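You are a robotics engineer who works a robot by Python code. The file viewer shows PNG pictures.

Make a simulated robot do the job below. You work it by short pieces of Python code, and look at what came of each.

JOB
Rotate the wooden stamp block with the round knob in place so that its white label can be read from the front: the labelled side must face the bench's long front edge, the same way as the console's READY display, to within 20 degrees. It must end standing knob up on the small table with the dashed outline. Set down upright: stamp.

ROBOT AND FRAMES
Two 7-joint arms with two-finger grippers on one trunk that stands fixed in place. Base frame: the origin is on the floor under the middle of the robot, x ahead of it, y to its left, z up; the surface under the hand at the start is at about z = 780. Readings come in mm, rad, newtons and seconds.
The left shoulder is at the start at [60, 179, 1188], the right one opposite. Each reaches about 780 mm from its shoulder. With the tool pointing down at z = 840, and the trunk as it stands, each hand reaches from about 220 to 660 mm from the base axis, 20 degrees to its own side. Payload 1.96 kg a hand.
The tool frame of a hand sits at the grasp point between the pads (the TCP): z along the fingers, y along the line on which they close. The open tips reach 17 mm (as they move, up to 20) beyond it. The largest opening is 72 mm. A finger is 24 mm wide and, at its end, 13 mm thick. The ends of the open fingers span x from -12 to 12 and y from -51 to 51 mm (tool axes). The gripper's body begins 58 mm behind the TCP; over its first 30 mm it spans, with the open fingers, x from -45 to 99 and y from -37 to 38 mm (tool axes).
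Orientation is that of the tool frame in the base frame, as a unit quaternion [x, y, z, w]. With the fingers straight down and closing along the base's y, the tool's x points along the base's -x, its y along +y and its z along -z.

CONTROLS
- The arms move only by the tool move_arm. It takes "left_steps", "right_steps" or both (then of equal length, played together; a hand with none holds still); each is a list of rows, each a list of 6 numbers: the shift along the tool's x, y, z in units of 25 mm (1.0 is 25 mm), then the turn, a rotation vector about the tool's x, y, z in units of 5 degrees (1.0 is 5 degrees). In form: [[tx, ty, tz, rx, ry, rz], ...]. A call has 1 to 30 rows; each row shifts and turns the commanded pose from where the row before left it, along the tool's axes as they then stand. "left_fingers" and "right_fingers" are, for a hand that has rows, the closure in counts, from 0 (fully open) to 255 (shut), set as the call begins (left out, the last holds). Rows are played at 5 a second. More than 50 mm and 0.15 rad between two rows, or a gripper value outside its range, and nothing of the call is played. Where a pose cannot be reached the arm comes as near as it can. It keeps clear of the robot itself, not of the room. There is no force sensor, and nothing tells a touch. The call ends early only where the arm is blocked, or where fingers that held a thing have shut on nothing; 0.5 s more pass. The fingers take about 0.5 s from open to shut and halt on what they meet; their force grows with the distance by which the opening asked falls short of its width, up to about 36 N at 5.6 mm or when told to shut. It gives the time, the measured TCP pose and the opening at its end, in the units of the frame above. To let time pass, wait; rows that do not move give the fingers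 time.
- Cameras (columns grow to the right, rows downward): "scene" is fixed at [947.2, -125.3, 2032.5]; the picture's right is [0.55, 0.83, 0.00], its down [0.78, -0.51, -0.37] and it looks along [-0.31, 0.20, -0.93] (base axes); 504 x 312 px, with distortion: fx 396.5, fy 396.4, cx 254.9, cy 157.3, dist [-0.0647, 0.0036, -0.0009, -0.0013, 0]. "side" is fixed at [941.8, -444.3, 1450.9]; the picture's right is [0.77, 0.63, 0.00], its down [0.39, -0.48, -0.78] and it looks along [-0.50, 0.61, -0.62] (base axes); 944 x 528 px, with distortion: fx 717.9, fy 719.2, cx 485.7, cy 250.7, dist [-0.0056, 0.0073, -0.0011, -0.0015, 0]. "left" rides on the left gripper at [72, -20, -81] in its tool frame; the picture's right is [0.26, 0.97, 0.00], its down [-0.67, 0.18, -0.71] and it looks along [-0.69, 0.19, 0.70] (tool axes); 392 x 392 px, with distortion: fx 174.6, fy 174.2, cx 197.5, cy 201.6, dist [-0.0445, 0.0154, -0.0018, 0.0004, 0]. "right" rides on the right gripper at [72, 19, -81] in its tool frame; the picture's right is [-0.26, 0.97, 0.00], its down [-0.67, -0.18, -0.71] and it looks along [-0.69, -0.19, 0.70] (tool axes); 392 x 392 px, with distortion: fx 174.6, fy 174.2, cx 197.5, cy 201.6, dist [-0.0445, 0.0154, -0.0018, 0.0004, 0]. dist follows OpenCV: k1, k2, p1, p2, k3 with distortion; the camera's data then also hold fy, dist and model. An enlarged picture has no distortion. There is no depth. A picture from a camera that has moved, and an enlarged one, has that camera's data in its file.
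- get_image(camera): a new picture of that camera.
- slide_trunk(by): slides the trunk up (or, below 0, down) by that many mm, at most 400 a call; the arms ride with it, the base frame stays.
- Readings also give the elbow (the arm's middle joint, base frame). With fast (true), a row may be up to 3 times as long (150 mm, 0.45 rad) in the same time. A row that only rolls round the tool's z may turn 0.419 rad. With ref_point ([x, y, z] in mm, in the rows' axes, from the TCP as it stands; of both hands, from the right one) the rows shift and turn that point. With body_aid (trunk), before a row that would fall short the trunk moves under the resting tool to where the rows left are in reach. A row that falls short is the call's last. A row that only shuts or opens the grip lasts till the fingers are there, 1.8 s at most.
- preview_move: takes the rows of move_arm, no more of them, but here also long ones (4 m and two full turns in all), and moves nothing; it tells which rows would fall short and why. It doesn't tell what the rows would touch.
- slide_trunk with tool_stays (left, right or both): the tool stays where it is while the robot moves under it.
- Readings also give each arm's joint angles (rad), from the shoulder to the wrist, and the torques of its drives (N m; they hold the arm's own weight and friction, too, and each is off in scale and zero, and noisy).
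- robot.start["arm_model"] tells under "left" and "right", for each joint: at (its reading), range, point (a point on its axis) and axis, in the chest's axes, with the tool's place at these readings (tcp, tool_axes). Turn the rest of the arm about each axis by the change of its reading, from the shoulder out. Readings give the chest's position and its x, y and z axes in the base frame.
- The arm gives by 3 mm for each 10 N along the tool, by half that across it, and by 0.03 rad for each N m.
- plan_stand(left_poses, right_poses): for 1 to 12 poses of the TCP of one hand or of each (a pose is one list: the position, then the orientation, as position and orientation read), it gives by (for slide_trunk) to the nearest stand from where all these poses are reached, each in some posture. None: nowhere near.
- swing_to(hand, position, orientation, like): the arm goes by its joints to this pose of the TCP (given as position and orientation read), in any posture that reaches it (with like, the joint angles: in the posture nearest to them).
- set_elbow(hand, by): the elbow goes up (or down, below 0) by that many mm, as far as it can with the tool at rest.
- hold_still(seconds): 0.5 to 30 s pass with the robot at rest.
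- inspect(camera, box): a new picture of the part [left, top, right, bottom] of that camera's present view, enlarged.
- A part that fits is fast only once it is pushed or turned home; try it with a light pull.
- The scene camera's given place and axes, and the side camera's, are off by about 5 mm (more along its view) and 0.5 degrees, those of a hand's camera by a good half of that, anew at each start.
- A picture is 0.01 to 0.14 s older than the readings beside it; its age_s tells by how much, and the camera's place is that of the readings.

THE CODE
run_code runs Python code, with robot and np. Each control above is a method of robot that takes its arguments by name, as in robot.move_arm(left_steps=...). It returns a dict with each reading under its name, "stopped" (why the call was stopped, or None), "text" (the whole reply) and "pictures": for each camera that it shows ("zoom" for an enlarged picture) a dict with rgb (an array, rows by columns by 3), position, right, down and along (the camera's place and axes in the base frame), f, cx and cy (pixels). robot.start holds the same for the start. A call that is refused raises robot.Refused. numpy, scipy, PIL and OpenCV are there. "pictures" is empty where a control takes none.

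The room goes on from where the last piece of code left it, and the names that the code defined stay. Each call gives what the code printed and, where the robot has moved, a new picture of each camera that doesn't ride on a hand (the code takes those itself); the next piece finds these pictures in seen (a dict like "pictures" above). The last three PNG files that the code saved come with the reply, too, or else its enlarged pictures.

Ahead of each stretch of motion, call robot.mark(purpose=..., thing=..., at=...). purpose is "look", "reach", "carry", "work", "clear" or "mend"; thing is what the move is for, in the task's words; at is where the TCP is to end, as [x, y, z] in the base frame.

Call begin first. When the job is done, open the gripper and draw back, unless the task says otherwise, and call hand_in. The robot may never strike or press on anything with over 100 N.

Request:
begin()

```text
The code runs in /workdir/runs/start0.
clock: 0.0
left_position: [418.3, 255.1, 1098.9]
left_orientation: [0.0, 1.0, 0.001, 0.001]
left_width: 72.2
left_joint angles: [0.216, 0.215, 0.007, 1.981, -0.002, 0.946, -0.208]
left_joint torques: [-0.31, -9.53, 0.28, -8.83, -0.01, 0.16, 0.18]
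left_elbow: [150.4, 199.4, 1442.3]
right_position: [414.8, -135.4, 1088.1]
right_orientation: [-0.001, 1.0, 0.0, -0.001]
right_width: 72.3
right_joint angles: [-0.061, 0.208, 0.065, 2.037, -0.019, 0.897, 0.134]
right_joint torques: [-0.44, -9.29, 0.01, -5.72, -0.03, -0.01, -0.06]
right_elbow: [149.9, -170.1, 1447.8]
trunk travel left (down, up): [-733.0, 257.0]
chest position: [0.1, 0.2, 1187.8]
chest axes: [[1.0, 0.0, -0.0016], [0.0, 1.0, -0.0003], [0.0016, 0.0003, 1.0]]
at 0 s; pictures: scene, side
```

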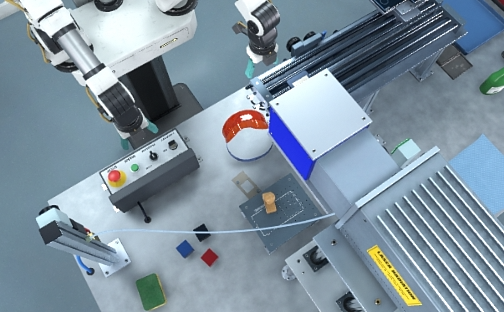

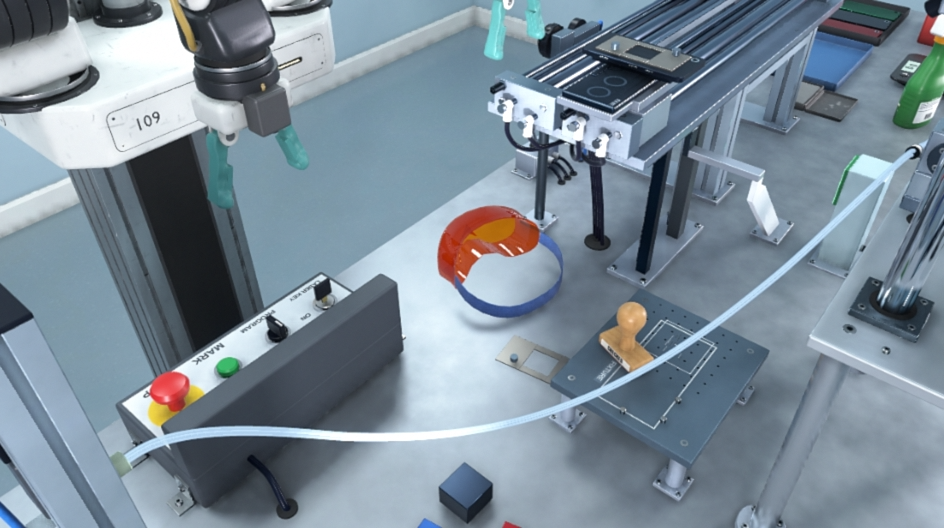

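```python
from PIL import Image
def sv(p,n,s=1):
    im=Image.fromarray(np.asarray(p['rgb']).astype(np.uint8))
    if s!=1: im=im.resize((int(im.width*s),int(im.height*s)),Image.LANCZOS)
    im.save(n)
r1=robot.inspect(camera='side',box=[560,270,720,400]); z1=r1['pictures']['zoom']; sv(z1,'a.png')
r2=robot.inspect(camera='scene',box=[225,165,325,255]); z2=r2['pictures']['zoom']; sv(z2,'b.png')
r3=robot.inspect(camera='scene',box=[0,0,504,312]); z3=r3['pictures']['zoom']; sv(z3,'c.png')
for z in (z1,z2,z3): print({k:(v if k!='rgb' else v.shape) for k,v in z.items()})
print(r1['text'])
print(robot.start.keys()); print(robot.start['arm_model'])
```

```text
{'position': array([ 941.8, -444.3, 1450.9]), 'right': array([0.7748, 0.6322, 0.    ]), 'down': array([ 0.3932, -0.4818, -0.7831]), 'along': array([-0.4951,  0.6067, -0.6219]), 'f': 2883.4, 'cx': -149.1, 'cy': -77.4, 'age_s': 0.09, 'rgb': (523, 944, 3)}
{'position': array([ 947.2, -125.3, 2032.5]), 'right': array([0.5518, 0.8339, 0.    ]), 'down': array([ 0.7759, -0.5134, -0.3665]), 'along': array([-0.3057,  0.2023, -0.9304]), 'f': 1366.1, 'cx': 181.8, 'cy': -26.7, 'age_s': 0.124, 'rgb': (313, 504, 3)}
{'position': array([ 947.2, -125.3, 2032.5]), 'right': array([0.5518, 0.8339, 0.    ]), 'down': array([ 0.7759, -0.5134, -0.3665]), 'along': array([-0.3057,  0.2023, -0.9304]), 'f': 381.3, 'cx': 254.1, 'cy': 157.2, 'age_s': 0.124, 'rgb': (313, 504, 3)}
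4.02 times; it has an f, cx and cy of its own
dict_keys(['stopped', 'text', 'clock', 'left_position', 'left_orientation', 'left_width', 'left_joint angles', 'left_joint torques', 'left_elbow', 'right_position', 'right_orientation', 'right_width', 'right_joint angles', 'right_joint torques', 'right_elbow', 'trunk travel left (down, up)', 'chest position', 'chest axes', 'pictures', 'arm_model'])
{'left': {'at': [0.21625, 0.21433, 0.00698, 1.98147, -0.00175, 0.9451, -0.20822], 'range': [[-2.25147, 2.25147], [-0.31416, 2.70526], [-2.56563, 2.56563], [0.03491, 2.56563], [-2.86234, 2.86234], [-2.00713, 0.95993], [-3.00197, 3.00197]], 'point': [[58.3, 178.2, -99.5], [58.2, 178.2, 0.5], [74.9, 181.9, 79.7], [146.9, 197.5, 257.1], [246.2, 218.5, 226.7], [415.3, 254.3, 102.4], [415.4, 254.3, 32.4]], 'axis': [[-0.0016, -0.0003, 1.0], [-0.2146, 0.9767, 0.0], [-0.2062, -0.0453, -0.9775], [-0.2079, 0.9782, -0.0015], [-0.7944, -0.1679, 0.5838], [-0.2068, 0.9784, -0.0001], [-0.0022, -0.0004, 1.0]], 'slides': [False, False, False, False, False, False, False], 'tcp': [415.7, 254.3, -85.6], 'tool_axes': [[-1.0, 0.0, -0.0022], [0.0, 1.0, 0.0004], [0.0022, 0.0004, -1.0]]}, 'right': {'at': [-0.06039, 0.20735, 0.06458, 2.03767, -0.0185, 0.89623, 0.13491], 'range': [[-2.25147, 2.25147], [-0.31416, 2.70526], [-2.56563, 2.56563], [0.03491, 2.56563], [-2.86234, 2.86234], [-2.00713, 0.95993], [-3.00197, 3.00197]], 'point': [[58.3, -178.9, -99.6], [58.2, -178.9, 0.4], [74.7, -177.9, 79.7], [146.8, -171.3, 257.6], [245.9, -158.5, 222.3], [411.0, -136.2, 89.7], [411.1, -136.3, 19.7]], 'axis': [[0.0016, 0.0003, -1.0], [-0.0604, 0.9982, 0.0002], [0.204, 0.0122, 0.9789], [-0.1234, 0.9923, 0.0134], [0.7755, 0.1049, -0.6226], [-0.1349, 0.9909, -0.0011], [0.0026, -0.0007, -1.0]], 'slides': [False, False, False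, False, False, False, False], 'tcp': [411.4, -136.4, -98.3], 'tool_axes': [[-1.0, -0.0004, -0.0026], [-0.0004, 1.0, -0.0007], [0.0026, -0.0007, -1.0]]}}
at 0 s; pictures: a.png, b.png, c.png
```

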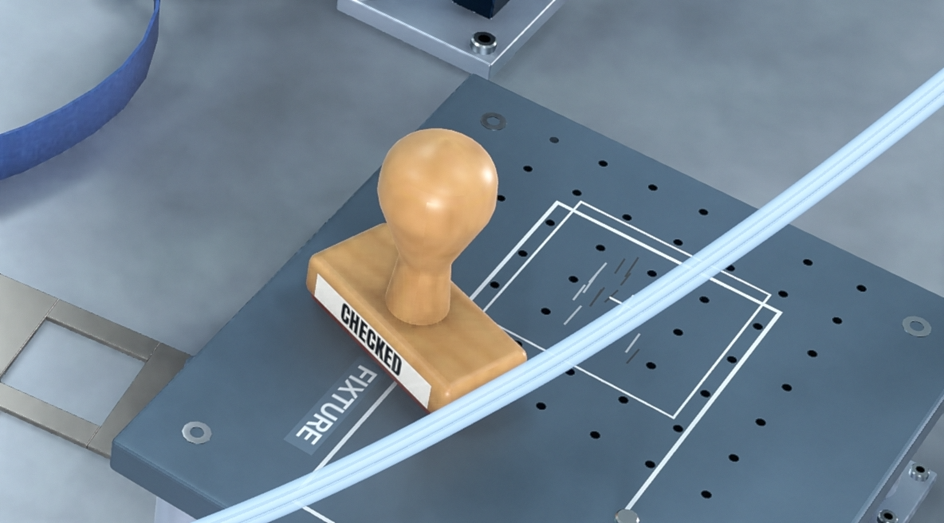

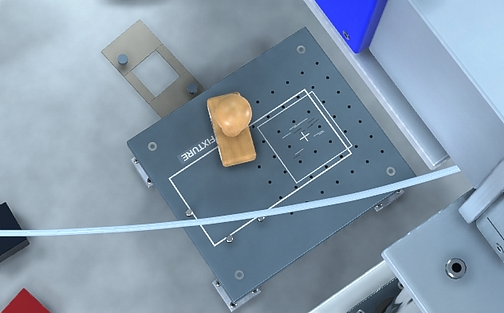

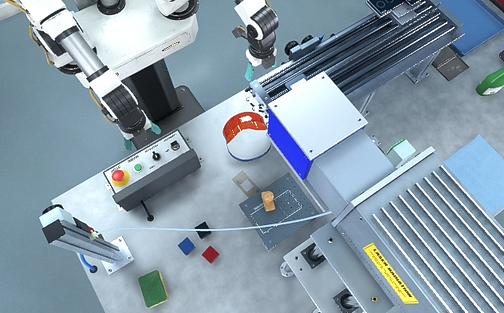

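```python
L=robot.get_image(camera='left')['pictures']['left']; R=robot.get_image(camera='right')['pictures']['right']
sv(L,'a.png',2.5); sv(R,'b.png',2.5)
z4=robot.inspect(camera='side',box=[480,0,760,200])['pictures']['zoom']; sv(z4,'c.png')
for z in (L,R): print({k:(v if k!='rgb' else v.shape) for k,v in z.items()})
```

```text
{'position': array([ 346.8,  236.1, 1180.4]), 'right': array([-2.622e-01,  9.650e-01, -1.000e-04]), 'down': array([0.6759, 0.1837, 0.7137]), 'along': array([ 0.6887,  0.1871, -0.7004]), 'f': 174.6, 'cx': 197.5, 'cy': 201.6, 'fy': 174.2, 'dist': array([-0.0445,  0.0154, -0.0018,  0.0004,  0.    ]), 'model': 'radial', 'age_s': 0.037, 'rgb': (392, 392, 3)}
{'position': array([ 342.4, -117.5, 1168.7]), 'right': array([ 0.2606,  0.9655, -0.0018]), 'down': array([ 0.6751, -0.1809,  0.7153]), 'along': array([ 0.6902, -0.1876, -0.6988]), 'f': 174.6, 'cx': 197.5, 'cy': 201.6, 'fy': 174.2, 'dist': array([-0.0445,  0.0154, -0.0018,  0.0004,  0.    ]), 'model': 'radial', 'age_s': 0.046, 'rgb': (392, 392, 3)}
at 0 s; pictures: a.png, b.png, c.png
```

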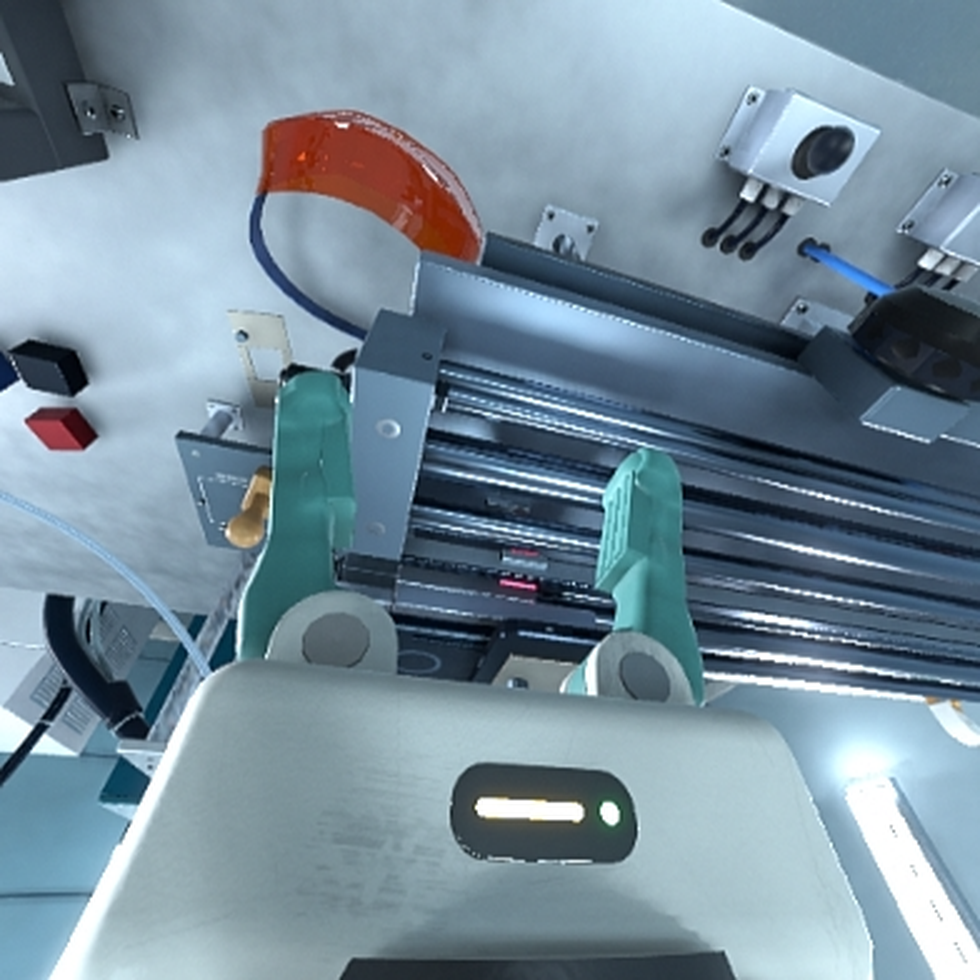

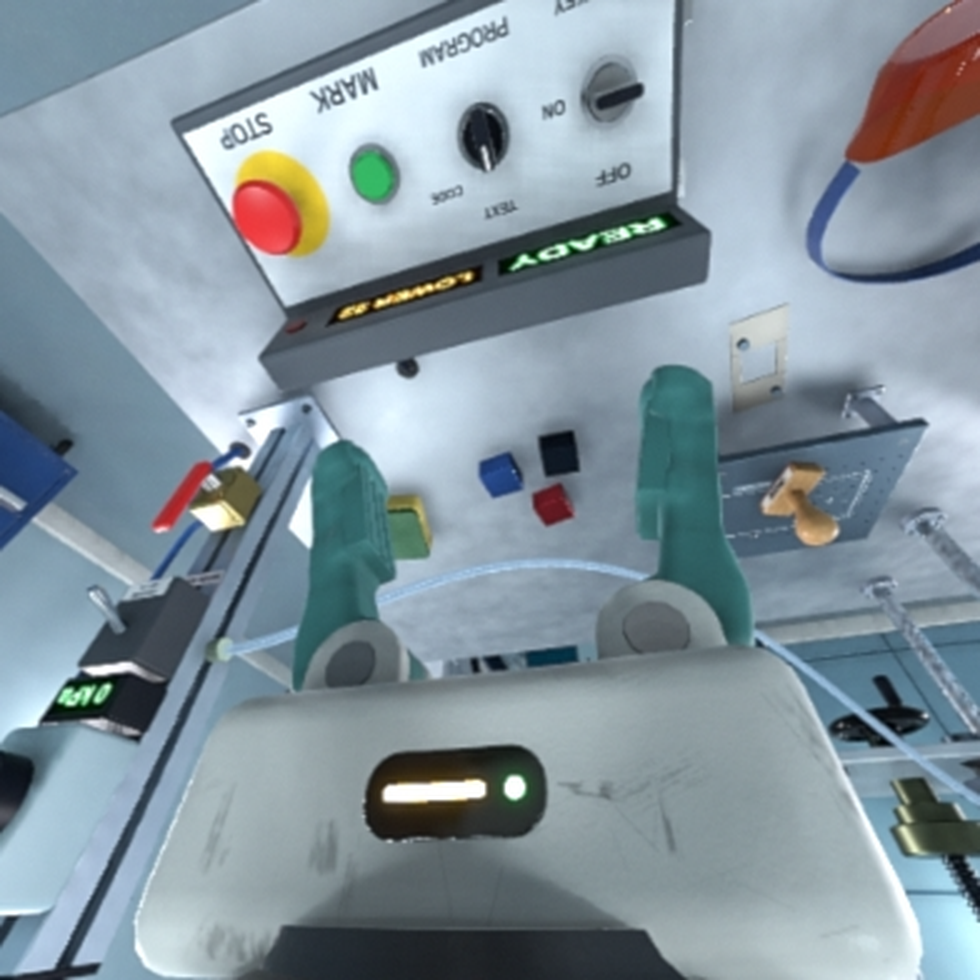

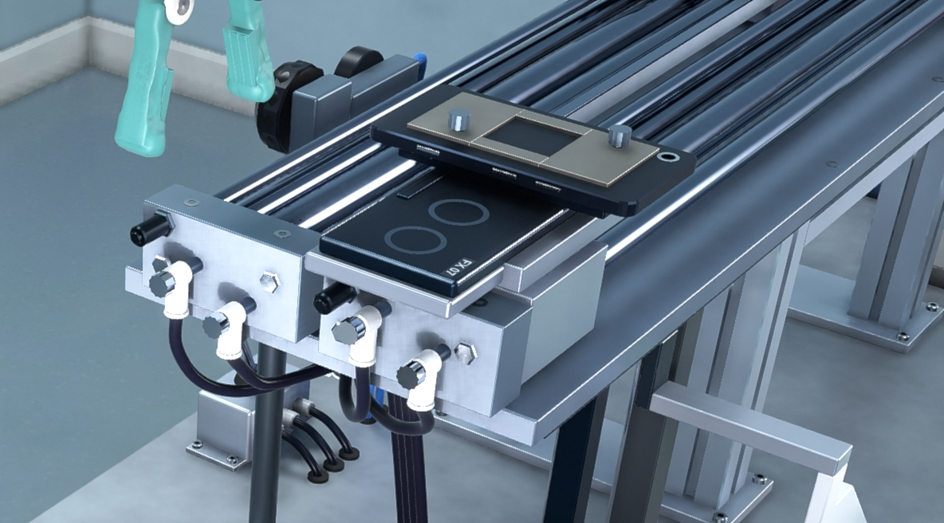

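```python
import cv2
from scipy.spatial.transform import Rotation as Rot
def ray(p,u,v):
    f=p['f']; fy=p.get('fy',f)
    if 'dist' in p:
        K=np.array([[f,0,p['cx']],[0,fy,p['cy']],[0,0,1.]])
        x,y=cv2.undistortPoints(np.array([[[u,v]]],float),K,np.array(p['dist'],float))[0,0]
    else: x,y=(u-p['cx'])/f,(v-p['cy'])/fy
    d=x*np.array(p['right'])+y*np.array(p['down'])+np.array(p['along'])
    return np.array(p['position'],float),d/np.linalg.norm(d)
def tri(*rs):
    A=np.zeros((3,3));b=np.zeros(3)
    for o,d in rs:
        M=np.eye(3)-np.outer(d,d);A+=M;b+=M@o
    X=np.linalg.solve(A,b)
    return X.round(1),[round(float(np.linalg.norm(np.cross(X-o,d))),1) for o,d in rs]
def onz(r,z):
    o,d=r; return (o+d*(z-o[2])/d[2]).round(1)
def proj(p,X):
    X=np.atleast_2d(X)-np.array(p['position'])
    c=np.stack([X@np.array(p['right']),X@np.array(p['down']),X@np.array(p['along'])],1)
    f=p['f']; fy=p.get('fy',f)
    K=np.array([[f,0,p['cx']],[0,fy,p['cy']],[0,0,1.]])
    return cv2.projectPoints(c,np.zeros(3),np.zeros(3),K,np.array(p.get('dist',[0]*5),float))[0][:,0]
S=robot.start['pictures']['scene']; D=robot.start['pictures']['side']
print('knob',tri(ray(z1,438,185),ray(z2,234,112),ray(R,818/2.5,529/2.5),ray(L,245/2.5,531/2.5)))
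print('knob2',tri(ray(z1,438,185),ray(z2,234,112)))
print('bolt FR',tri(ray(z1,197,433),ray(z2,152,146)))
print('bolt FL',tri(ray(z1,493,121),ray(z2,301,49)))
print('bolt BL',tri(ray(z1,917,326),ray(z2,391,171)))
zr=robot.inspect(camera='right',box=[280,150,380,250])['pictures']['zoom']; sv(zr,'a.png',2)
zl=robot.inspect(camera='left',box=[55,150,135,230])['pictures']['zoom']; sv(zl,'b.png',2)
zs=robot.inspect(camera='scene',box=[230,50,420,230])['pictures']['zoom']; sv(zs,'c.png',2)
```

```text
knob (array([707.6,  89.4, 912.3]), [2.7, 4.1, 2.9, 0.4])
knob2 (array([711.2,  83.8, 921.6]), [0.3, 0.3])
bolt FR (array([684.4,  17.5, 862.8]), [0.3, 0.3])
bolt FL (array([683.5, 178.6, 861.6]), [0.6, 0.6])
bolt BL (array([817.6, 179.4, 860.8]), [0.2, 0.2])
at 0 s; pictures: a.png, b.png, c.png
```

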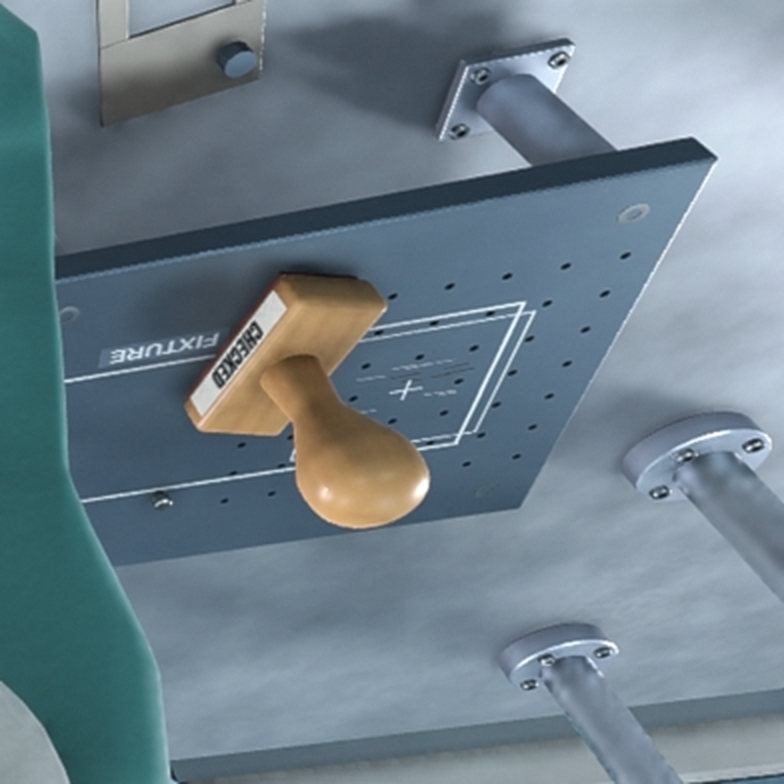

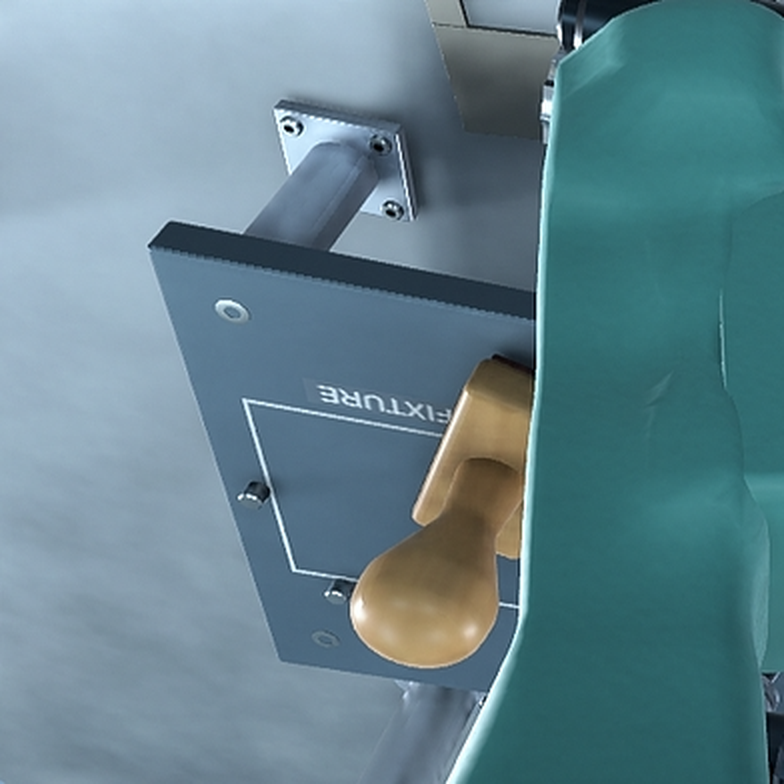

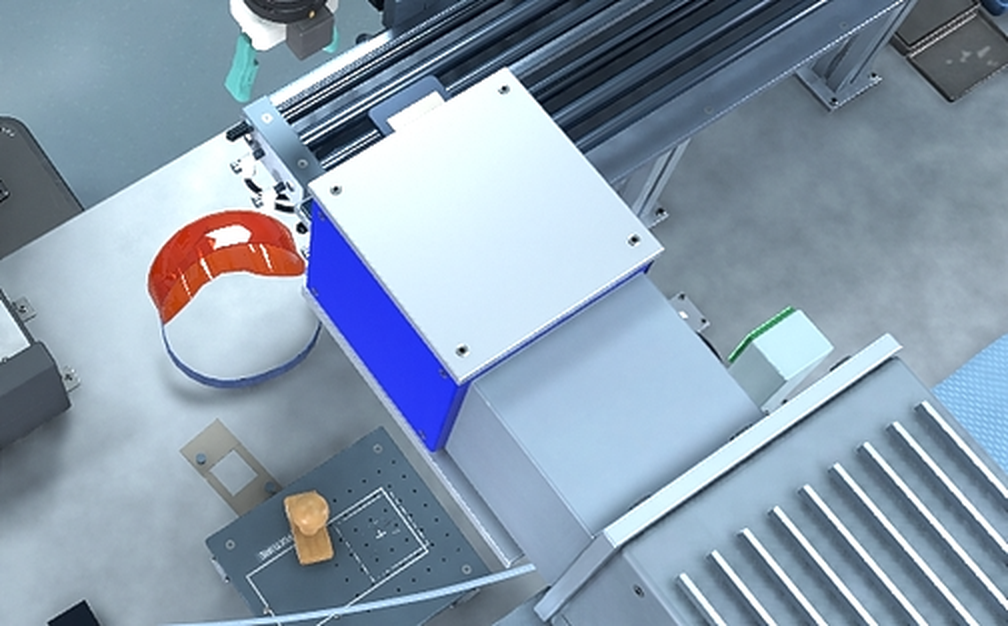

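```python
print('knob',tri(ray(z1,438,185),ray(z2,234,112),ray(zr,363/2,473/2),ray(zl,424/2,604/2)))
print('knob hands',tri(ray(zr,363/2,473/2),ray(zl,424/2,604/2)))
print('boltFR',tri(ray(z1,197,433),ray(z2,152,146),ray(zr,67/2,315/2),ray(zl,232/2,311/2)), tri(ray(zr,67/2,315/2),ray(zl,232/2,311/2)))
print('boltFL',tri(ray(z1,493,121),ray(z2,301,49),ray(zr,634/2,214/2)))
print('cross',tri(ray(z2,305,136),ray(zr,405/2,390/2)))
# label corners
for n,a,b in [('lab top near',(317,274),(276,291)),('lab top far',(431,387),(203,417))]:
    print(n,tri(ray(z1,*a),ray(zr,b[0]/2,b[1]/2)), onz(ray(z1,*a),876), onz(ray(zr,b[0]/2,b[1]/2),872))
for uv in [(207,98),(239,92),(257,160),(223,167)]: print('top',onz(ray(z2,*uv),878))
for z in (1100,1200,1300,1400,1450,1500):
    print(z,[onz(ray(zs,u/2,v/2),z)[:2] for u,v in [(308,186),(507,67),(664,250),(460,385),(305,290),(435,452)]])
zh=robot.inspect(camera='right',box=[270,230,392,392])['pictures']['zoom']; sv(zh,'a.png',2)
zd=robot.inspect(camera='side',box=[640,0,944,330])['pictures']['zoom']; sv(zd,'b.png')
zc=robot.inspect(camera='scene',box=[30,110,250,300])['pictures']['zoom']; sv(zc,'c.png',2)
```

```text
knob (array([707.3,  89.3, 911.6]), [3.3, 3.9, 3.4, 1.0])
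knob hands (array([704.2,  89.8, 912.6]), [1.9, 1.9])
boltFR (array([679.8,  23.4, 850.6]), [3.0, 4.6, 3.3, 0.7]) (array([677. ,  24.6, 852. ]), [1.6, 1.6])
boltFL (array([679.3, 185.4, 851.1]), [3.2, 4.2, 2.8])
cross (array([747.1, 140.5, 847.7]), [2.8, 2.8])
lab top near (array([676.6,  87.4, 858.8]), [3.7, 3.7]) [683.8  76.8 876. ] [659.6  74.6 872. ]
lab top far (array([725.2,  69.8, 863.3]), [1.1, 1.1]) [729.8  60.1 876. ] [713.2  63.1 872. ]
top [678.1  79.3 878. ]
top [689.  105.8 878. ]
top [747.9  84.3 878. ]
top [736.8  56.5 878. ]
1100 [array([530.9, 195.8]), array([529.3, 392.4]), array([727.8, 392.2]), array([730.6, 195.4]), array([603.7, 143.4]), array([762.4, 149.3])]
1200 [array([575.5, 161.3]), array([574.1, 336.9]), array([751.3, 336.7]), array([753.9, 161. ]), array([640.6, 114.6]), array([782.2, 119.9])]
1300 [array([620.2, 126.9]), array([618.9, 281.4]), array([774.9, 281.2]), array([777.1, 126.6]), array([677.4,  85.8]), array([802. ,  90.4])]
1400 [array([664.8,  92.5]), array([663.7, 225.9]), array([798.4, 225.7]), array([800.3,  92.2]), array([714.2,  57. ]), array([821.8,  61. ])]
1450 [array([687.2,  75.3]), array([686.1, 198.1]), array([810.2, 198. ]), array([811.9,  75. ]), array([732.7,  42.6]), array([831.8,  46.2])]
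1500 [array([709.5,  58.1]), array([708.6, 170.3]), array([821.9, 170.2]), array([823.5,  57.8]), array([751.1,  28.2]), array([841.7,  31.5])]
at 0 s; pictures: a.png, b.png, c.png
```

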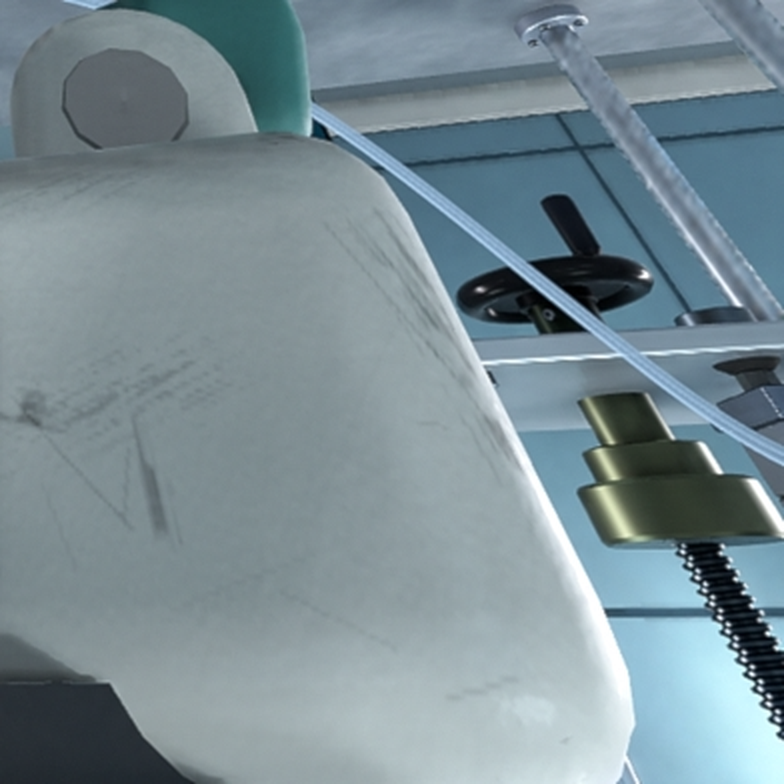

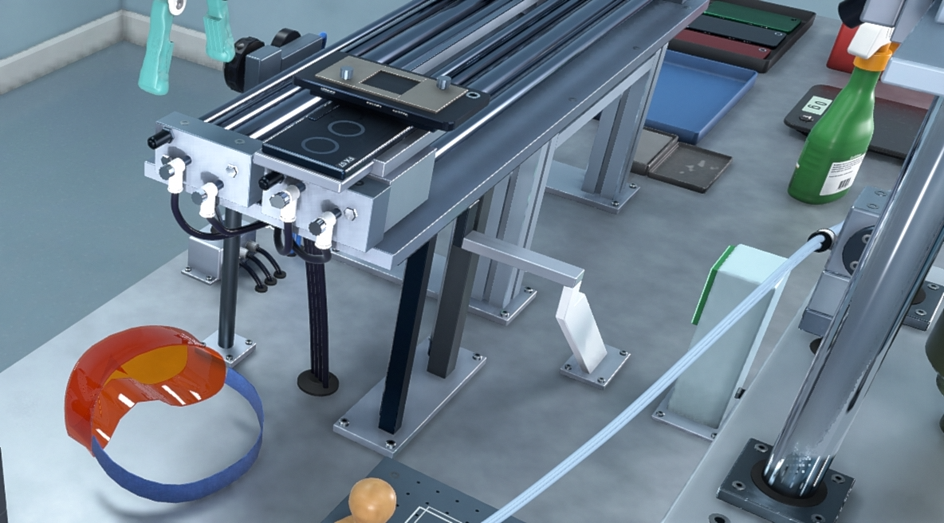

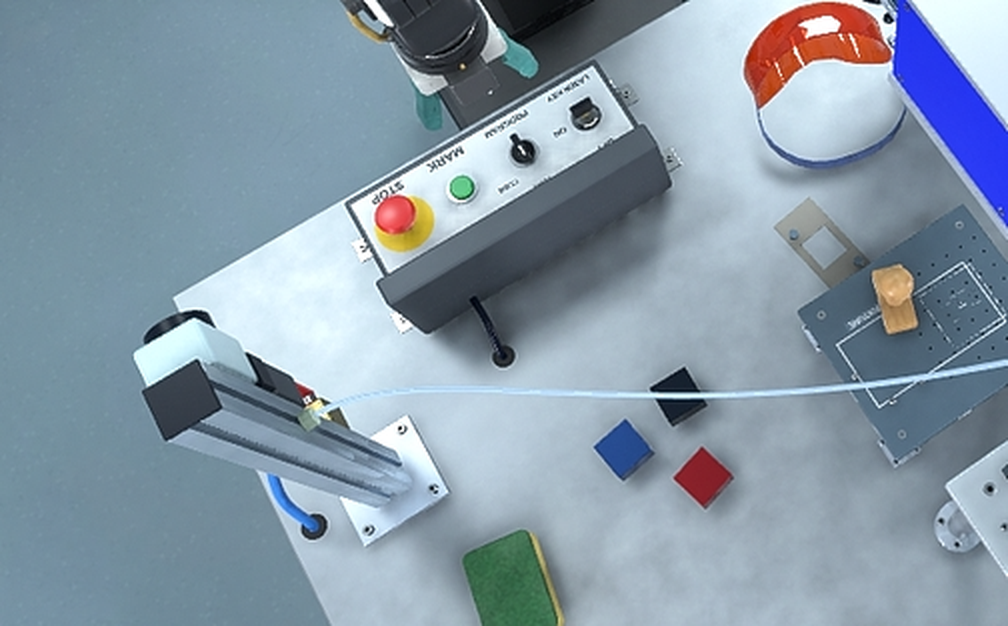

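```python
print([ (z,proj(D,[747,140,z]).round()) for z in (1000,1100,1150,1200,1250)])
hs=[(130,457),(160,441),(200,433),(260,432),(330,435),(400,437),(470,431),(540,414),(600,392),(660,361),(720,320),(780,272),(840,217),(890,170),(912,152)]
hc=[ray(zc,u/2,v/2) for u,v in [(318,412),(360,397),(420,391),(500,392),(600,395),(700,395),(800,390),(900,380),(1000,366)]]+[ray(zs,u/2,v/2) for u,v in [(480,582),(533,568)]]
for uv in hs:
    r=ray(D,*uv);best=None
    for a,b in zip(hc[:-1],hc[1:]):
        for t in np.linspace(0,1,30):
            d=a[1]*(1-t)+b[1]*t; d/=np.linalg.norm(d)
            X,e=tri(r,(a[0],d))
            if best is None or e[0]<best[1]: best=(X,e[0])
    print(best)
print('edge',onz(ray(zc,174/2,296/2),780),onz(ray(zc,688/2,2/2),780),onz(ray(zs,225/2,132/2),780))
print('console top', tri(ray(zc,378/2,283/2),ray(R,259/2.5,357/2.5)),tri(ray(zc,644/2,124/2),ray(R,711/2.5,232/2.5),ray(D,381,275)))
print('shuttle bolts', tri(ray(z4,191,202),ray(L,388/2.5,428/2.5),ray(zs,267/2,118/2)),tri(ray(z4,282,233),ray(L,376/2.5,528/2.5),ray(zs,303/2,163/2)))
print('shuttle far corner',onz(ray(z4,530,308),1020),onz(ray(z4,532,440),975),onz(ray(z4,410,375),1000))
print('goggles',onz(ray(zs,230/2,215/2),850),onz(ray(zs,240/2,385/2),820))
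```

```text
[(1000, array([[700., 246.]])), (1100, array([[720., 161.]])), (1150, array([[731., 113.]])), (1200, array([[744.,  59.]])), (1250, array([[757.,   0.]]))]
(array([ 576. , -370.2, 1046.4]), 0.1)
(array([ 580.9, -350.9, 1047.8]), 0.2)
(array([ 587.2, -326.9, 1037.2]), 0.0)
(array([ 601.7, -292.3, 1015.5]), 0.4)
(array([ 624.5, -249.2,  986.9]), 0.2)
(array([ 651.7, -202.1,  958.8]), 0.5)
(array([ 682.8, -149.2,  939. ]), 0.5)
(array([717.4, -91.6, 933.3]), 0.1)
(array([748.6, -40.7, 939.9]), 0.5)
(array([779.5,   6.9, 963. ]), 0.4)
(array([809.9,  53.4, 998.2]), 0.2)
(array([ 838.1,   91.4, 1045.3]), 0.0)
(array([ 861.3,  138.8, 1088.6]), 0.1)
(array([ 878. ,  143.4, 1142.7]), 5.2)
(array([ 884.1,  136.2, 1166.7]), 9.3)
edge [ 286.8 -510.1  780. ] [285.4  98.5 780. ] [284.9 268.9 780. ]
console top (array([ 436.9, -313.2,  887.1]), [0.5, 0.5]) (array([436.5, -22.5, 898.8]), [4.9, 3.4, 2.0])
shuttle bolts (array([ 440.1,  222. , 1061. ]), [3.3, 2.8, 4.7]) (array([ 492.7,  222.3, 1061.1]), [3.2, 2.5, 4.2])
shuttle far corner [ 582.   308.7 1020. ] [610.9 271.7 975. ] [ 554.4  248.7 1000. ]
goggles [403.8 199.6 850. ] [549.2 115.8 820. ]
at 0 s; pictures: none, as the robot has not moved
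```

```python
za=robot.inspect(camera='side',box=[120,0,380,220])['pictures']['zoom']; sv(za,'a.png')
zb=robot.inspect(camera='scene',box=[20,0,190,150])['pictures']['zoom']; sv(zb,'b.png',2)
ze=robot.inspect(camera='scene',box=[210,0,310,120])['pictures']['zoom']; sv(ze,'c.png',2)
for z in (za,zb,ze): print(z['f'],z['cx'],z['cy'])
AM=robot.start['arm_model']
def fk(h,q,chest=np.array([0,0,1187.8])):
    m=AM[h]; Rm=np.eye(3); t=np.zeros(3); pts=[];axs=[]
    for i in range(7):
        p=np.array(m['point'][i]); a=np.array(m['axis'][i]); a=a/np.linalg.norm(a)
        pts.append(Rm@p+t+chest); axs.append(Rm@a)
        Ri=Rot.from_rotvec(a*(q[i]-m['at'][i])).as_matrix()
        t=t+Rm@(p-Ri@p); Rm=Rm@Ri
    return Rm@np.array(m['tcp'])+t+chest, Rm@np.array(m['tool_axes']).T, np.array(pts), np.array(axs)
for e in (0.035,0.15,0.25,0.4,0.5,0.6,0.7,0.8,1.0):
    q=np.array(AM['left']['at']);q[3]=e; P=fk('left',q)[2]; print(e,np.linalg.norm(P[5]-P[1]).round(1))
for h in ('left','right'):
    P=fk(h,AM[h]['at'])[2]; print(h,proj(za,P).round(),proj(zb,P).round()*2,proj(ze,P).round()*2)
```

```text
1709.8 1032.3 595.3
799.9 535.0 327.3
1018.4 238.3 408.4
0.035 584.2
0.15 586.6
0.25 587.1
0.4 585.2
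0.5 582.1
0.6 577.6
0.7 571.6
0.8 564.2
1.0 545.2
left [[ 554.   -2.]
 [ 524. -177.]
 [ 522. -329.]
 [ 576. -746.]
 [ 766. -659.]
 [1106. -315.]
 [1102. -154.]] [[ 756.   -4.]
 [ 730. -112.]
 [ 724. -198.]
 [ 748. -412.]
 [ 884. -266.]
 [1110.   78.]
 [1108.  156.]] [[  78.  -22.]
 [  44. -160.]
 [  36. -268.]
 [  66. -542.]
 [ 240. -354.]
 [ 528.   82.]
 [ 524.  182.]]
right [[ -40.  198.]
 [-128.  -10.]
 [-189. -195.]
 [-315. -741.]
 [ -96. -599.]
 [ 368.  -84.]
 [ 416.  122.]] [[ 318.  210.]
 [ 252.  116.]
 [ 202.   44.]
 [  88. -128.]
 [ 226.   46.]
 [ 506.  408.]
 [ 544.  468.]] [[-480.  252.]
 [-566.  130.]
 [-628.   38.]
 [-774. -180.]
 [-596.   42.]
 [-242.  502.]
 [-192.  580.]]
at 0 s; pictures: a.png, b.png, c.png
```

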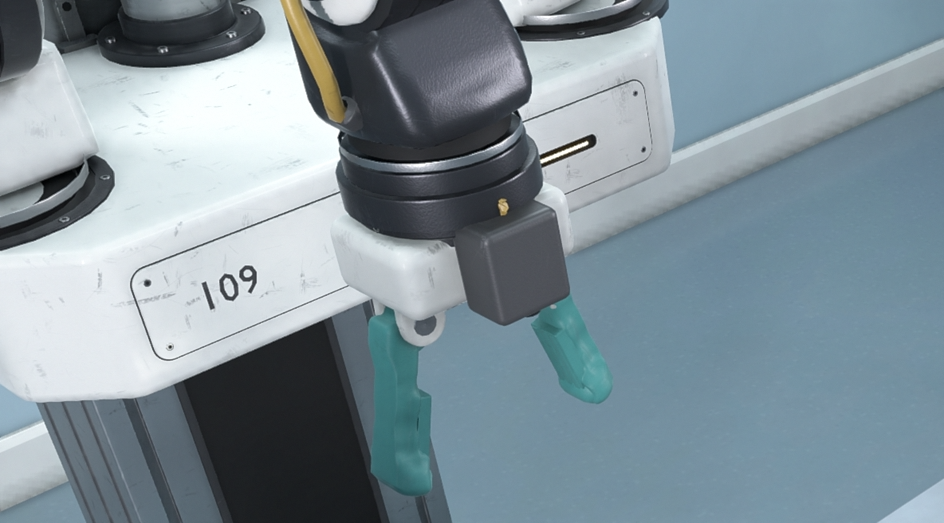

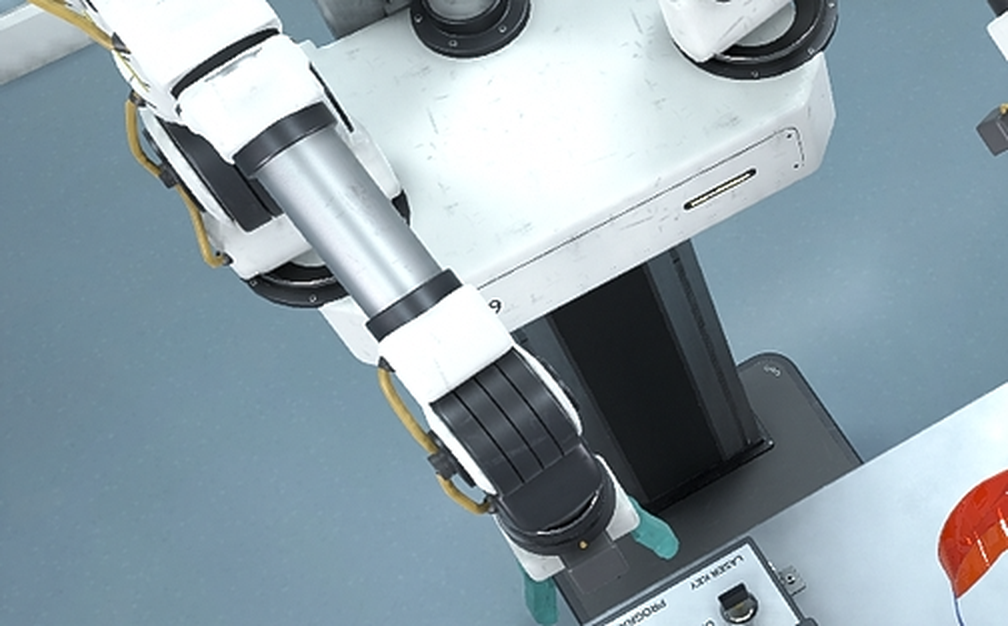

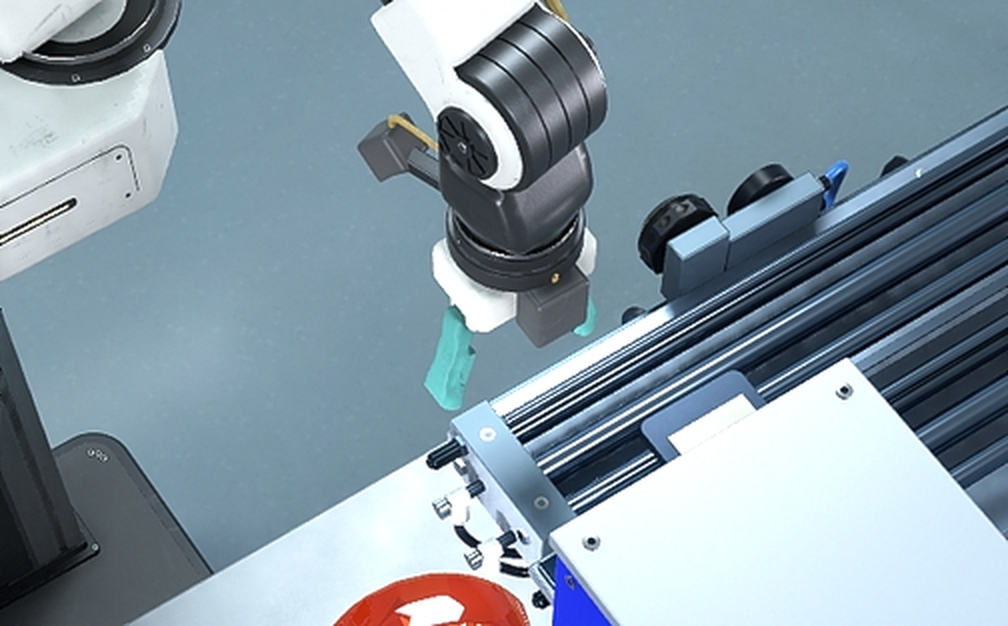

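```python
bias=np.array([-4,6,-10])
for n,a,b in [('bolt1',(191,202),(488,434)),('bolt2',(282,233),(542,503)),('buf1',(138,236),(432,462)),('fit1',(160,284),(438,508)),('fit2',(213,324),(472,560)),('buf2',(323,302),(538,601))]:
    print(n,tri(ray(z4,*a),ray(ze,b[0]/2,b[1]/2)))
def ony(r,y):
    o,d=r; return (o+d*(y-o[1])/d[1]).round(1)
for n,uv,y in [('fit3',(345,333),172),('fit4',(410,376),172),('blocktop far',(500,330),203),('blockbot far',(490,413),203),('blocktop near',(145,200),203),('plate corner',(532,437),203),('carriage corner',(448,308),195),('carriage corner n',(307,255),195),('tray',(455,285),203),('tube low',(410,430),182),('top plate',(630,203),290)]:
    print(n,ony(ray(z4,*uv),y))
print('gog',tri(ray(D,455,283),ray(zs,164/2,322/2)),tri(ray(D,541,234),ray(zs,305/2,270/2)))
```

```text
bolt1 (array([ 446.6,  214.4, 1069.1]), [0.9, 0.9])
bolt2 (array([ 498.7,  214.7, 1069.1]), [0.8, 0.8])
buf1 (array([ 441.3,  181.2, 1062.6]), [1.0, 1.0])
fit1 (array([ 460.5,  172.8, 1048. ]), [1.5, 1.5])
fit2 (array([ 492.3,  173.2, 1037.7]), [0.5, 0.5])
buf2 (array([ 544.4,  181.5, 1063. ]), [0.9, 0.9])
fit3 [ 563.7  172.  1058.2]
fit4 [ 597.4  172.  1049.5]
blocktop far [ 620.4  203.  1066.1]
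blockbot far [ 621.2  203.  1025.9]
blocktop near [ 429.2  203.  1068.7]
plate corner [ 642.4  203.  1022.1]
carriage corner [ 599.   195.  1072.5]
carriage corner n [ 526.8  195.  1074.2]
tray [ 596.7  203.  1079.3]
tube low [ 594.7  182.  1017.1]
top plate [ 630.4  290.  1095. ]
gog (array([453.9,  89.4, 822.6]), [0.3, 0.3]) (array([490.7, 230.9, 839.3]), [0.7, 0.7])
at 0 s; pictures: none, as the robot has not moved
```

```python
from scipy.spatial.transform import Slerp
R0=Rot.from_quat([0,1,0,0])
def ori(az,th): return Rot.from_euler('z',az,degrees=True)*Rot.from_euler('y',-th,degrees=True)*R0
def rows(p,r,poses):
    out=[]
    for P,Q in poses:
        out.append([*(r.inv().apply(np.array(P,float)-p)/25),*(np.degrees((r.inv()*Q).as_rotvec())/5)])
        p,r=np.array(P,float),Q
    return [[float(x) for x in o] for o in out]
def seg(p,r,P,Q,n,ease=True):
    s=Slerp([0,1],Rot.concatenate([r,Q])); o=[]
    for i in range(1,n+1):
        t=i/n
        if ease: t=0.4*t+0.6*(3*t*t-2*t**3)
        t=min(t,1)
        o.append((np.array(p)*(1-t)+np.array(P)*t,s(t)))
    return o
st=robot.start
pR=np.array(st['right_position']); rR=Rot.from_quat(st['right_orientation'])
pL=np.array(st['left_position']); rL=Rot.from_quat(st['left_orientation'])
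K=np.array([706,89,912.])
for th,az,dz in [(67,61,160),(63,59,170)]:
    G=ori(az,th); up=np.array([0,0,dz]); pre=K-G.apply([0,0,60])
    ps=seg(pR,rR,pre+up,G,14)+seg(pre+up,G,K+up,G,3)+[(K+up+[0,0,10],G)]+seg(K+up+[0,0,10],G,K+up+[0,0,10],ori(az-70,th),10,False)+[(K+up,ori(az-70,th))]
    print(th,az,robot.preview_move(right_steps=rows(pR,rR,ps))['text'])
    print(robot.plan_stand(right_poses=[[*K,*G.as_quat()],[*K,*ori(az-70,th).as_quat()]])['text'])
print(robot.preview_move(left_steps=rows(pL,rL,seg(pL,rL,pL+[-100,0,0],rL,8)))['text'])
for uv,z in [((420,252),1010),((485,235),1010),((800,130),830),((565,230),780),((900,320),1060)]: print(onz(ray(L,uv[0]/2.5,uv[1]/2.5),z))
```

```text
67 61 every row is in reach
by: None
63 59 every row is in reach
by: None
every row is in reach
[ 398.3  223.  1010. ]
[ 387.2  243.9 1010. ]
[321.5 426.2 830. ]
[421.2 315.7 780. ]
[ 364.1  359.1 1060. ]
at 0 s; pictures: scene, side
```

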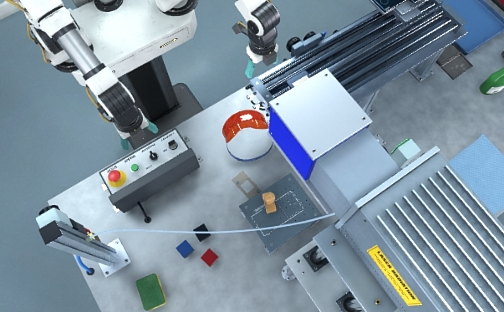

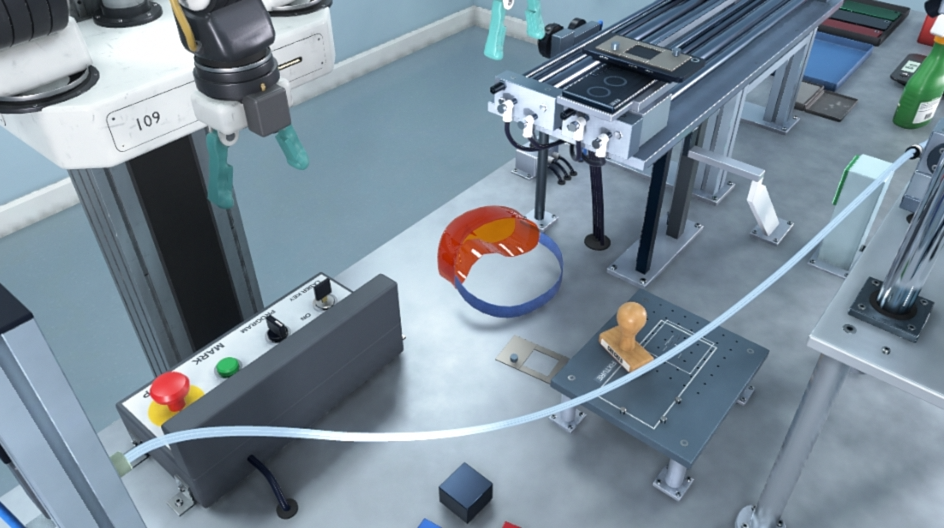

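```python
for th,az in [(67,61),(67,-9),(72,60),(72,-10),(67,25),(80,58),(80,-12)]:
    print(th,az,robot.plan_stand(right_poses=[[*K,*ori(az,th).as_quat()]])['text'])
for th,az,dz,ex in [(67,61,160,6),(67,61,160,12),(68,60,170,6),(68,60,170,12),(68,60,170,18),(68,60,140,0),(68,60,110,0)]:
    K2=K+[ex,0,0]
    G=ori(az,th); up=np.array([0,0,dz]); pre=K2-G.apply([0,0,60])
    ps=seg(pR,rR,pre+up,G,14)+seg(pre+up,G,K2+up,G,3)+[(K2+up+[0,0,10],G)]+seg(K2+up+[0,0,10],G,K2+up+[0,0,10],ori(az-70,th),10,False)+[(K2+up,ori(az-70,th))]
    o=robot.preview_move(right_steps=rows(pR,rR,ps)); print(th,az,dz,ex,o['text'])
print(o.keys())
print(robot.preview_move(left_steps=rows(pL,rL,seg(pL,rL,[305,245,1110],rL,8)))['text'])
```

```text
67 61 by: None
67 -9 by: None
72 60 by: None
72 -10 by: -200.0
67 25 by: -200.0
80 58 by: None
80 -12 by: None
67 61 160 6 every row is in reach
67 61 160 12 every row is in reach
68 60 170 6 every row is in reach
68 60 170 12 every row is in reach
68 60 170 18 every row is in reach
68 60 140 0 every row is in reach
68 60 110 0 every row is in reach
dict_keys(['stopped', 'text', 'every row is in reach', 'pictures'])
every row is in reach
at 0 s; pictures: scene, side
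```

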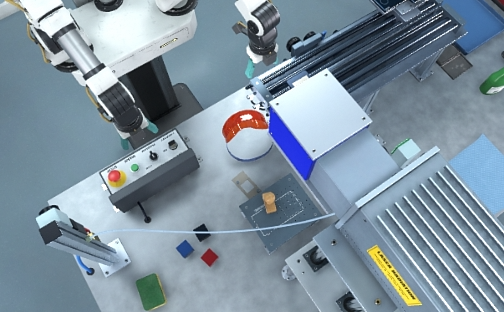

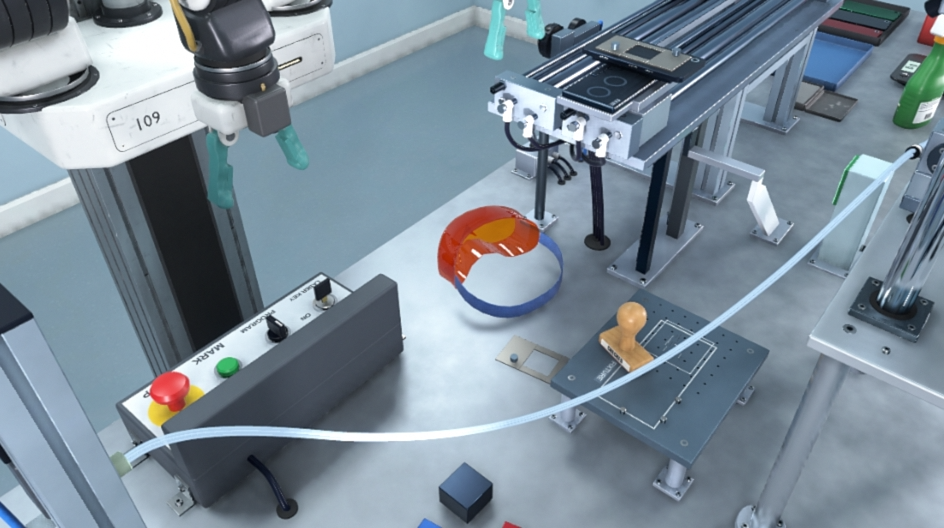

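```python
for th,az,dz,ex in [(68,59,170,24),(68,59,170,32),(68,59,170,45)]:
    K2=K+[ex,0,0]
    G=ori(az,th); up=np.array([0,0,dz]); pre=K2-G.apply([0,0,60])
    ps=seg(pR,rR,pre+up,G,14)+seg(pre+up,G,K2+up,G,3)
    o=robot.preview_move(right_steps=rows(pR,rR,ps)); print(th,az,dz,ex,o['text'])
from scipy.optimize import least_squares
def ik(h,P,Q,q0,cz):
    rg=np.array(AM[h]['range'])
    def f(q):
        p,Rm,_,_=fk(h,q,np.array([0,0,cz]))
        return np.r_[(p-P),200*(Rot.from_matrix(Rm)*Q.inv()).as_rotvec(),1.0*(q-q0)]
    s=least_squares(f,np.clip(q0,rg[:,0]+1e-3,rg[:,1]-1e-3),bounds=(rg[:,0],rg[:,1]))
    return s.x,np.linalg.norm(s.fun[:6])
th,az,dz=68,59,170
G=ori(az,th); up=np.array([0,0,dz]); pre=K-G.apply([0,0,60])
ps=seg(pR,rR,pre+up,G,14)+seg(pre+up,G,K+up,G,3)+[(K+up+[0,0,10],G)]+seg(K+up+[0,0,10],G,K+up+[0,0,10],ori(az-70,th),14,False)+[(K+up,ori(az-70,th))]
q=np.array(AM['right']['at'])
np.set_printoptions(suppress=True,linewidth=200)
for P,Q in ps:
    q,e=ik('right',P,Q,q,1187.8); J=fk('right',q)[2]-up
    print(q.round(2),round(e,1),J[3].round(),J[5].round(),np.linalg.norm(J[5]-J[1]).round())
```

```text
68 59 170 24 right hand would fall short: row 17 (row 17: the arm is stretched; short by 7.0 mm and 0.0 rad; no clear posture reaches the last pose from here; it does with the tool turned by [-0.105, -0.175, -0.489] rad about the base axes; with body_aid the robot looks for a place from which the rows are in reach)
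68 59 170 32 right hand would fall short: row 17 (row 17: the arm is stretched; short by 16.0 mm and 0.0 rad; no clear posture reaches the last pose from here; with body_aid the robot looks for a place from which the rows are in reach)
68 59 170 45 right hand would fall short: row 16, 17 (row 16: the arm is stretched; short by 22.0 mm and 0.0 rad; no clear posture reaches the last pose from here; with body_aid the robot looks for a place from which the rows are in reach)
[-0.06  0.23  0.08  2.01  0.    0.86  0.09] 0.0 [ 153. -171. 1273.] [ 418. -133. 1107.] 373.0
[-0.05  0.24  0.09  1.99  0.03  0.81  0.03] 0.0 [ 156. -171. 1272.] [ 421. -130. 1106.] 377.0
[-0.03  0.26  0.12  1.97  0.08  0.74 -0.05] 0.0 [ 161. -172. 1270.] [ 426. -128. 1105.] 382.0
[ 0.    0.29  0.16  1.94  0.14  0.66 -0.16] 0.0 [ 169. -174. 1267.] [ 433. -125. 1102.] 388.0
[ 0.05  0.34  0.22  1.91  0.21  0.58 -0.3 ] 0.0 [ 179. -178. 1262.] [ 442. -123. 1097.] 396.0
[ 0.13  0.4   0.31  1.86  0.3   0.5  -0.47] 0.0 [ 193. -185. 1255.] [ 453. -122. 1090.] 406.0
[ 0.22  0.48  0.44  1.8   0.37  0.42 -0.65] 0.0 [ 209. -198. 1244.] [ 467. -120. 1080.] 418.0
[ 0.32  0.59  0.58  1.73  0.41  0.36 -0.82] 0.0 [ 229. -216. 1227.] [ 483. -119. 1069.] 432.0
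[ 0.39  0.72  0.7   1.64  0.41  0.32 -0.97] 0.0 [ 249. -234. 1204.] [ 502. -118. 1057.] 449.0
[ 0.43  0.86  0.81  1.54  0.38  0.3  -1.11] 0.0 [ 268. -248. 1177.] [ 521. -117. 1044.] 468.0
[ 0.44  0.99  0.89  1.42  0.35  0.32 -1.24] 0.0 [ 285. -256. 1148.] [ 541. -115. 1031.] 488.0
[ 0.42  1.11  0.95  1.3   0.33  0.35 -1.34] 0.0 [ 298. -256. 1121.] [ 560. -112. 1020.] 506.0
[ 0.39  1.2   0.99  1.19  0.31  0.4  -1.43] 0.0 [ 308. -251. 1098.] [ 576. -110. 1011.] 522.0
[ 0.36  1.27  1.02  1.09  0.3   0.45 -1.48] 0.0 [ 314. -244. 1083.] [ 588. -108. 1005.] 534.0
[ 0.29  1.3   1.    1.    0.29  0.46 -1.47] 0.0 [ 320. -228. 1073.] [596. -94. 998.] 545.0
[ 0.18  1.36  0.97  0.84  0.28  0.5  -1.44] 0.0 [ 327. -199. 1056.] [608. -74. 989.] 560.0
[ 0.09  1.41  0.95  0.7   0.27  0.54 -1.42] 0.0 [ 329. -176. 1042.] [616. -60. 982.] 572.0
[ 0.1   1.39  0.94  0.71  0.27  0.55 -1.4 ] 0.0 [ 329. -177. 1048.] [616. -60. 992.] 571.0
[ 0.13  1.34  0.94  0.84  0.28  0.39 -1.37] 0.0 [ 327. -187. 1060.] [604. -52. 992.] 561.0
[ 0.15  1.3   0.93  0.94  0.31  0.25 -1.34] 0.0 [ 325. -191. 1070.] [592. -43. 992.] 551.0
[ 0.15  1.26  0.9   1.02  0.33  0.12 -1.3 ] 0.0 [ 323. -191. 1080.] [581. -32. 992.] 543.0
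[ 0.13  1.23  0.87  1.07  0.37  0.   -1.26] 0.0 [ 321. -187. 1089.] [571. -21. 992.] 537.0
[ 0.1   1.19  0.81  1.11  0.43 -0.1  -1.22] 0.0 [ 318. -179. 1098.] [562.  -9. 992.] 532.0
[ 0.05  1.15  0.75  1.14  0.52 -0.2  -1.2 ] 0.0 [ 316. -168. 1106.] [554.   4. 992.] 529.0
[ 0.    1.13  0.7   1.15  0.62 -0.29 -1.21] 0.0 [ 313. -157. 1111.] [547.  18. 992.] 527.0
[-0.05  1.12  0.67  1.15  0.73 -0.38 -1.23] 0.0 [ 311. -146. 1113.] [541.  32. 992.] 528.0
[-0.09  1.12  0.65  1.13  0.82 -0.47 -1.27] 0.0 [ 310. -136. 1112.] [537.  47. 992.] 530.0
[-0.13  1.13  0.64  1.1   0.91 -0.56 -1.3 ] 0.0 [ 309. -126. 1109.] [534.  62. 992.] 534.0
[-0.17  1.15  0.64  1.05  0.97 -0.65 -1.33] 0.0 [ 309. -116. 1103.] [532.  77. 992.] 539.0
[-0.21  1.18  0.65  0.99  1.03 -0.74 -1.36] 0.0 [ 308. -105. 1096.] [532.  92. 992.] 546.0
[-0.25  1.22  0.65  0.91  1.09 -0.83 -1.39] 0.0 [ 307.  -93. 1085.] [533. 107. 992.] 555.0
[-0.31  1.27  0.66  0.8   1.13 -0.91 -1.43] 0.0 [ 305.  -79. 1072.] [535. 122. 992.] 564.0
[-0.31  1.29  0.65  0.79  1.12 -0.91 -1.41] 0.0 [ 306.  -77. 1066.] [535. 122. 982.] 565.0
at 0 s; pictures: scene, side
```

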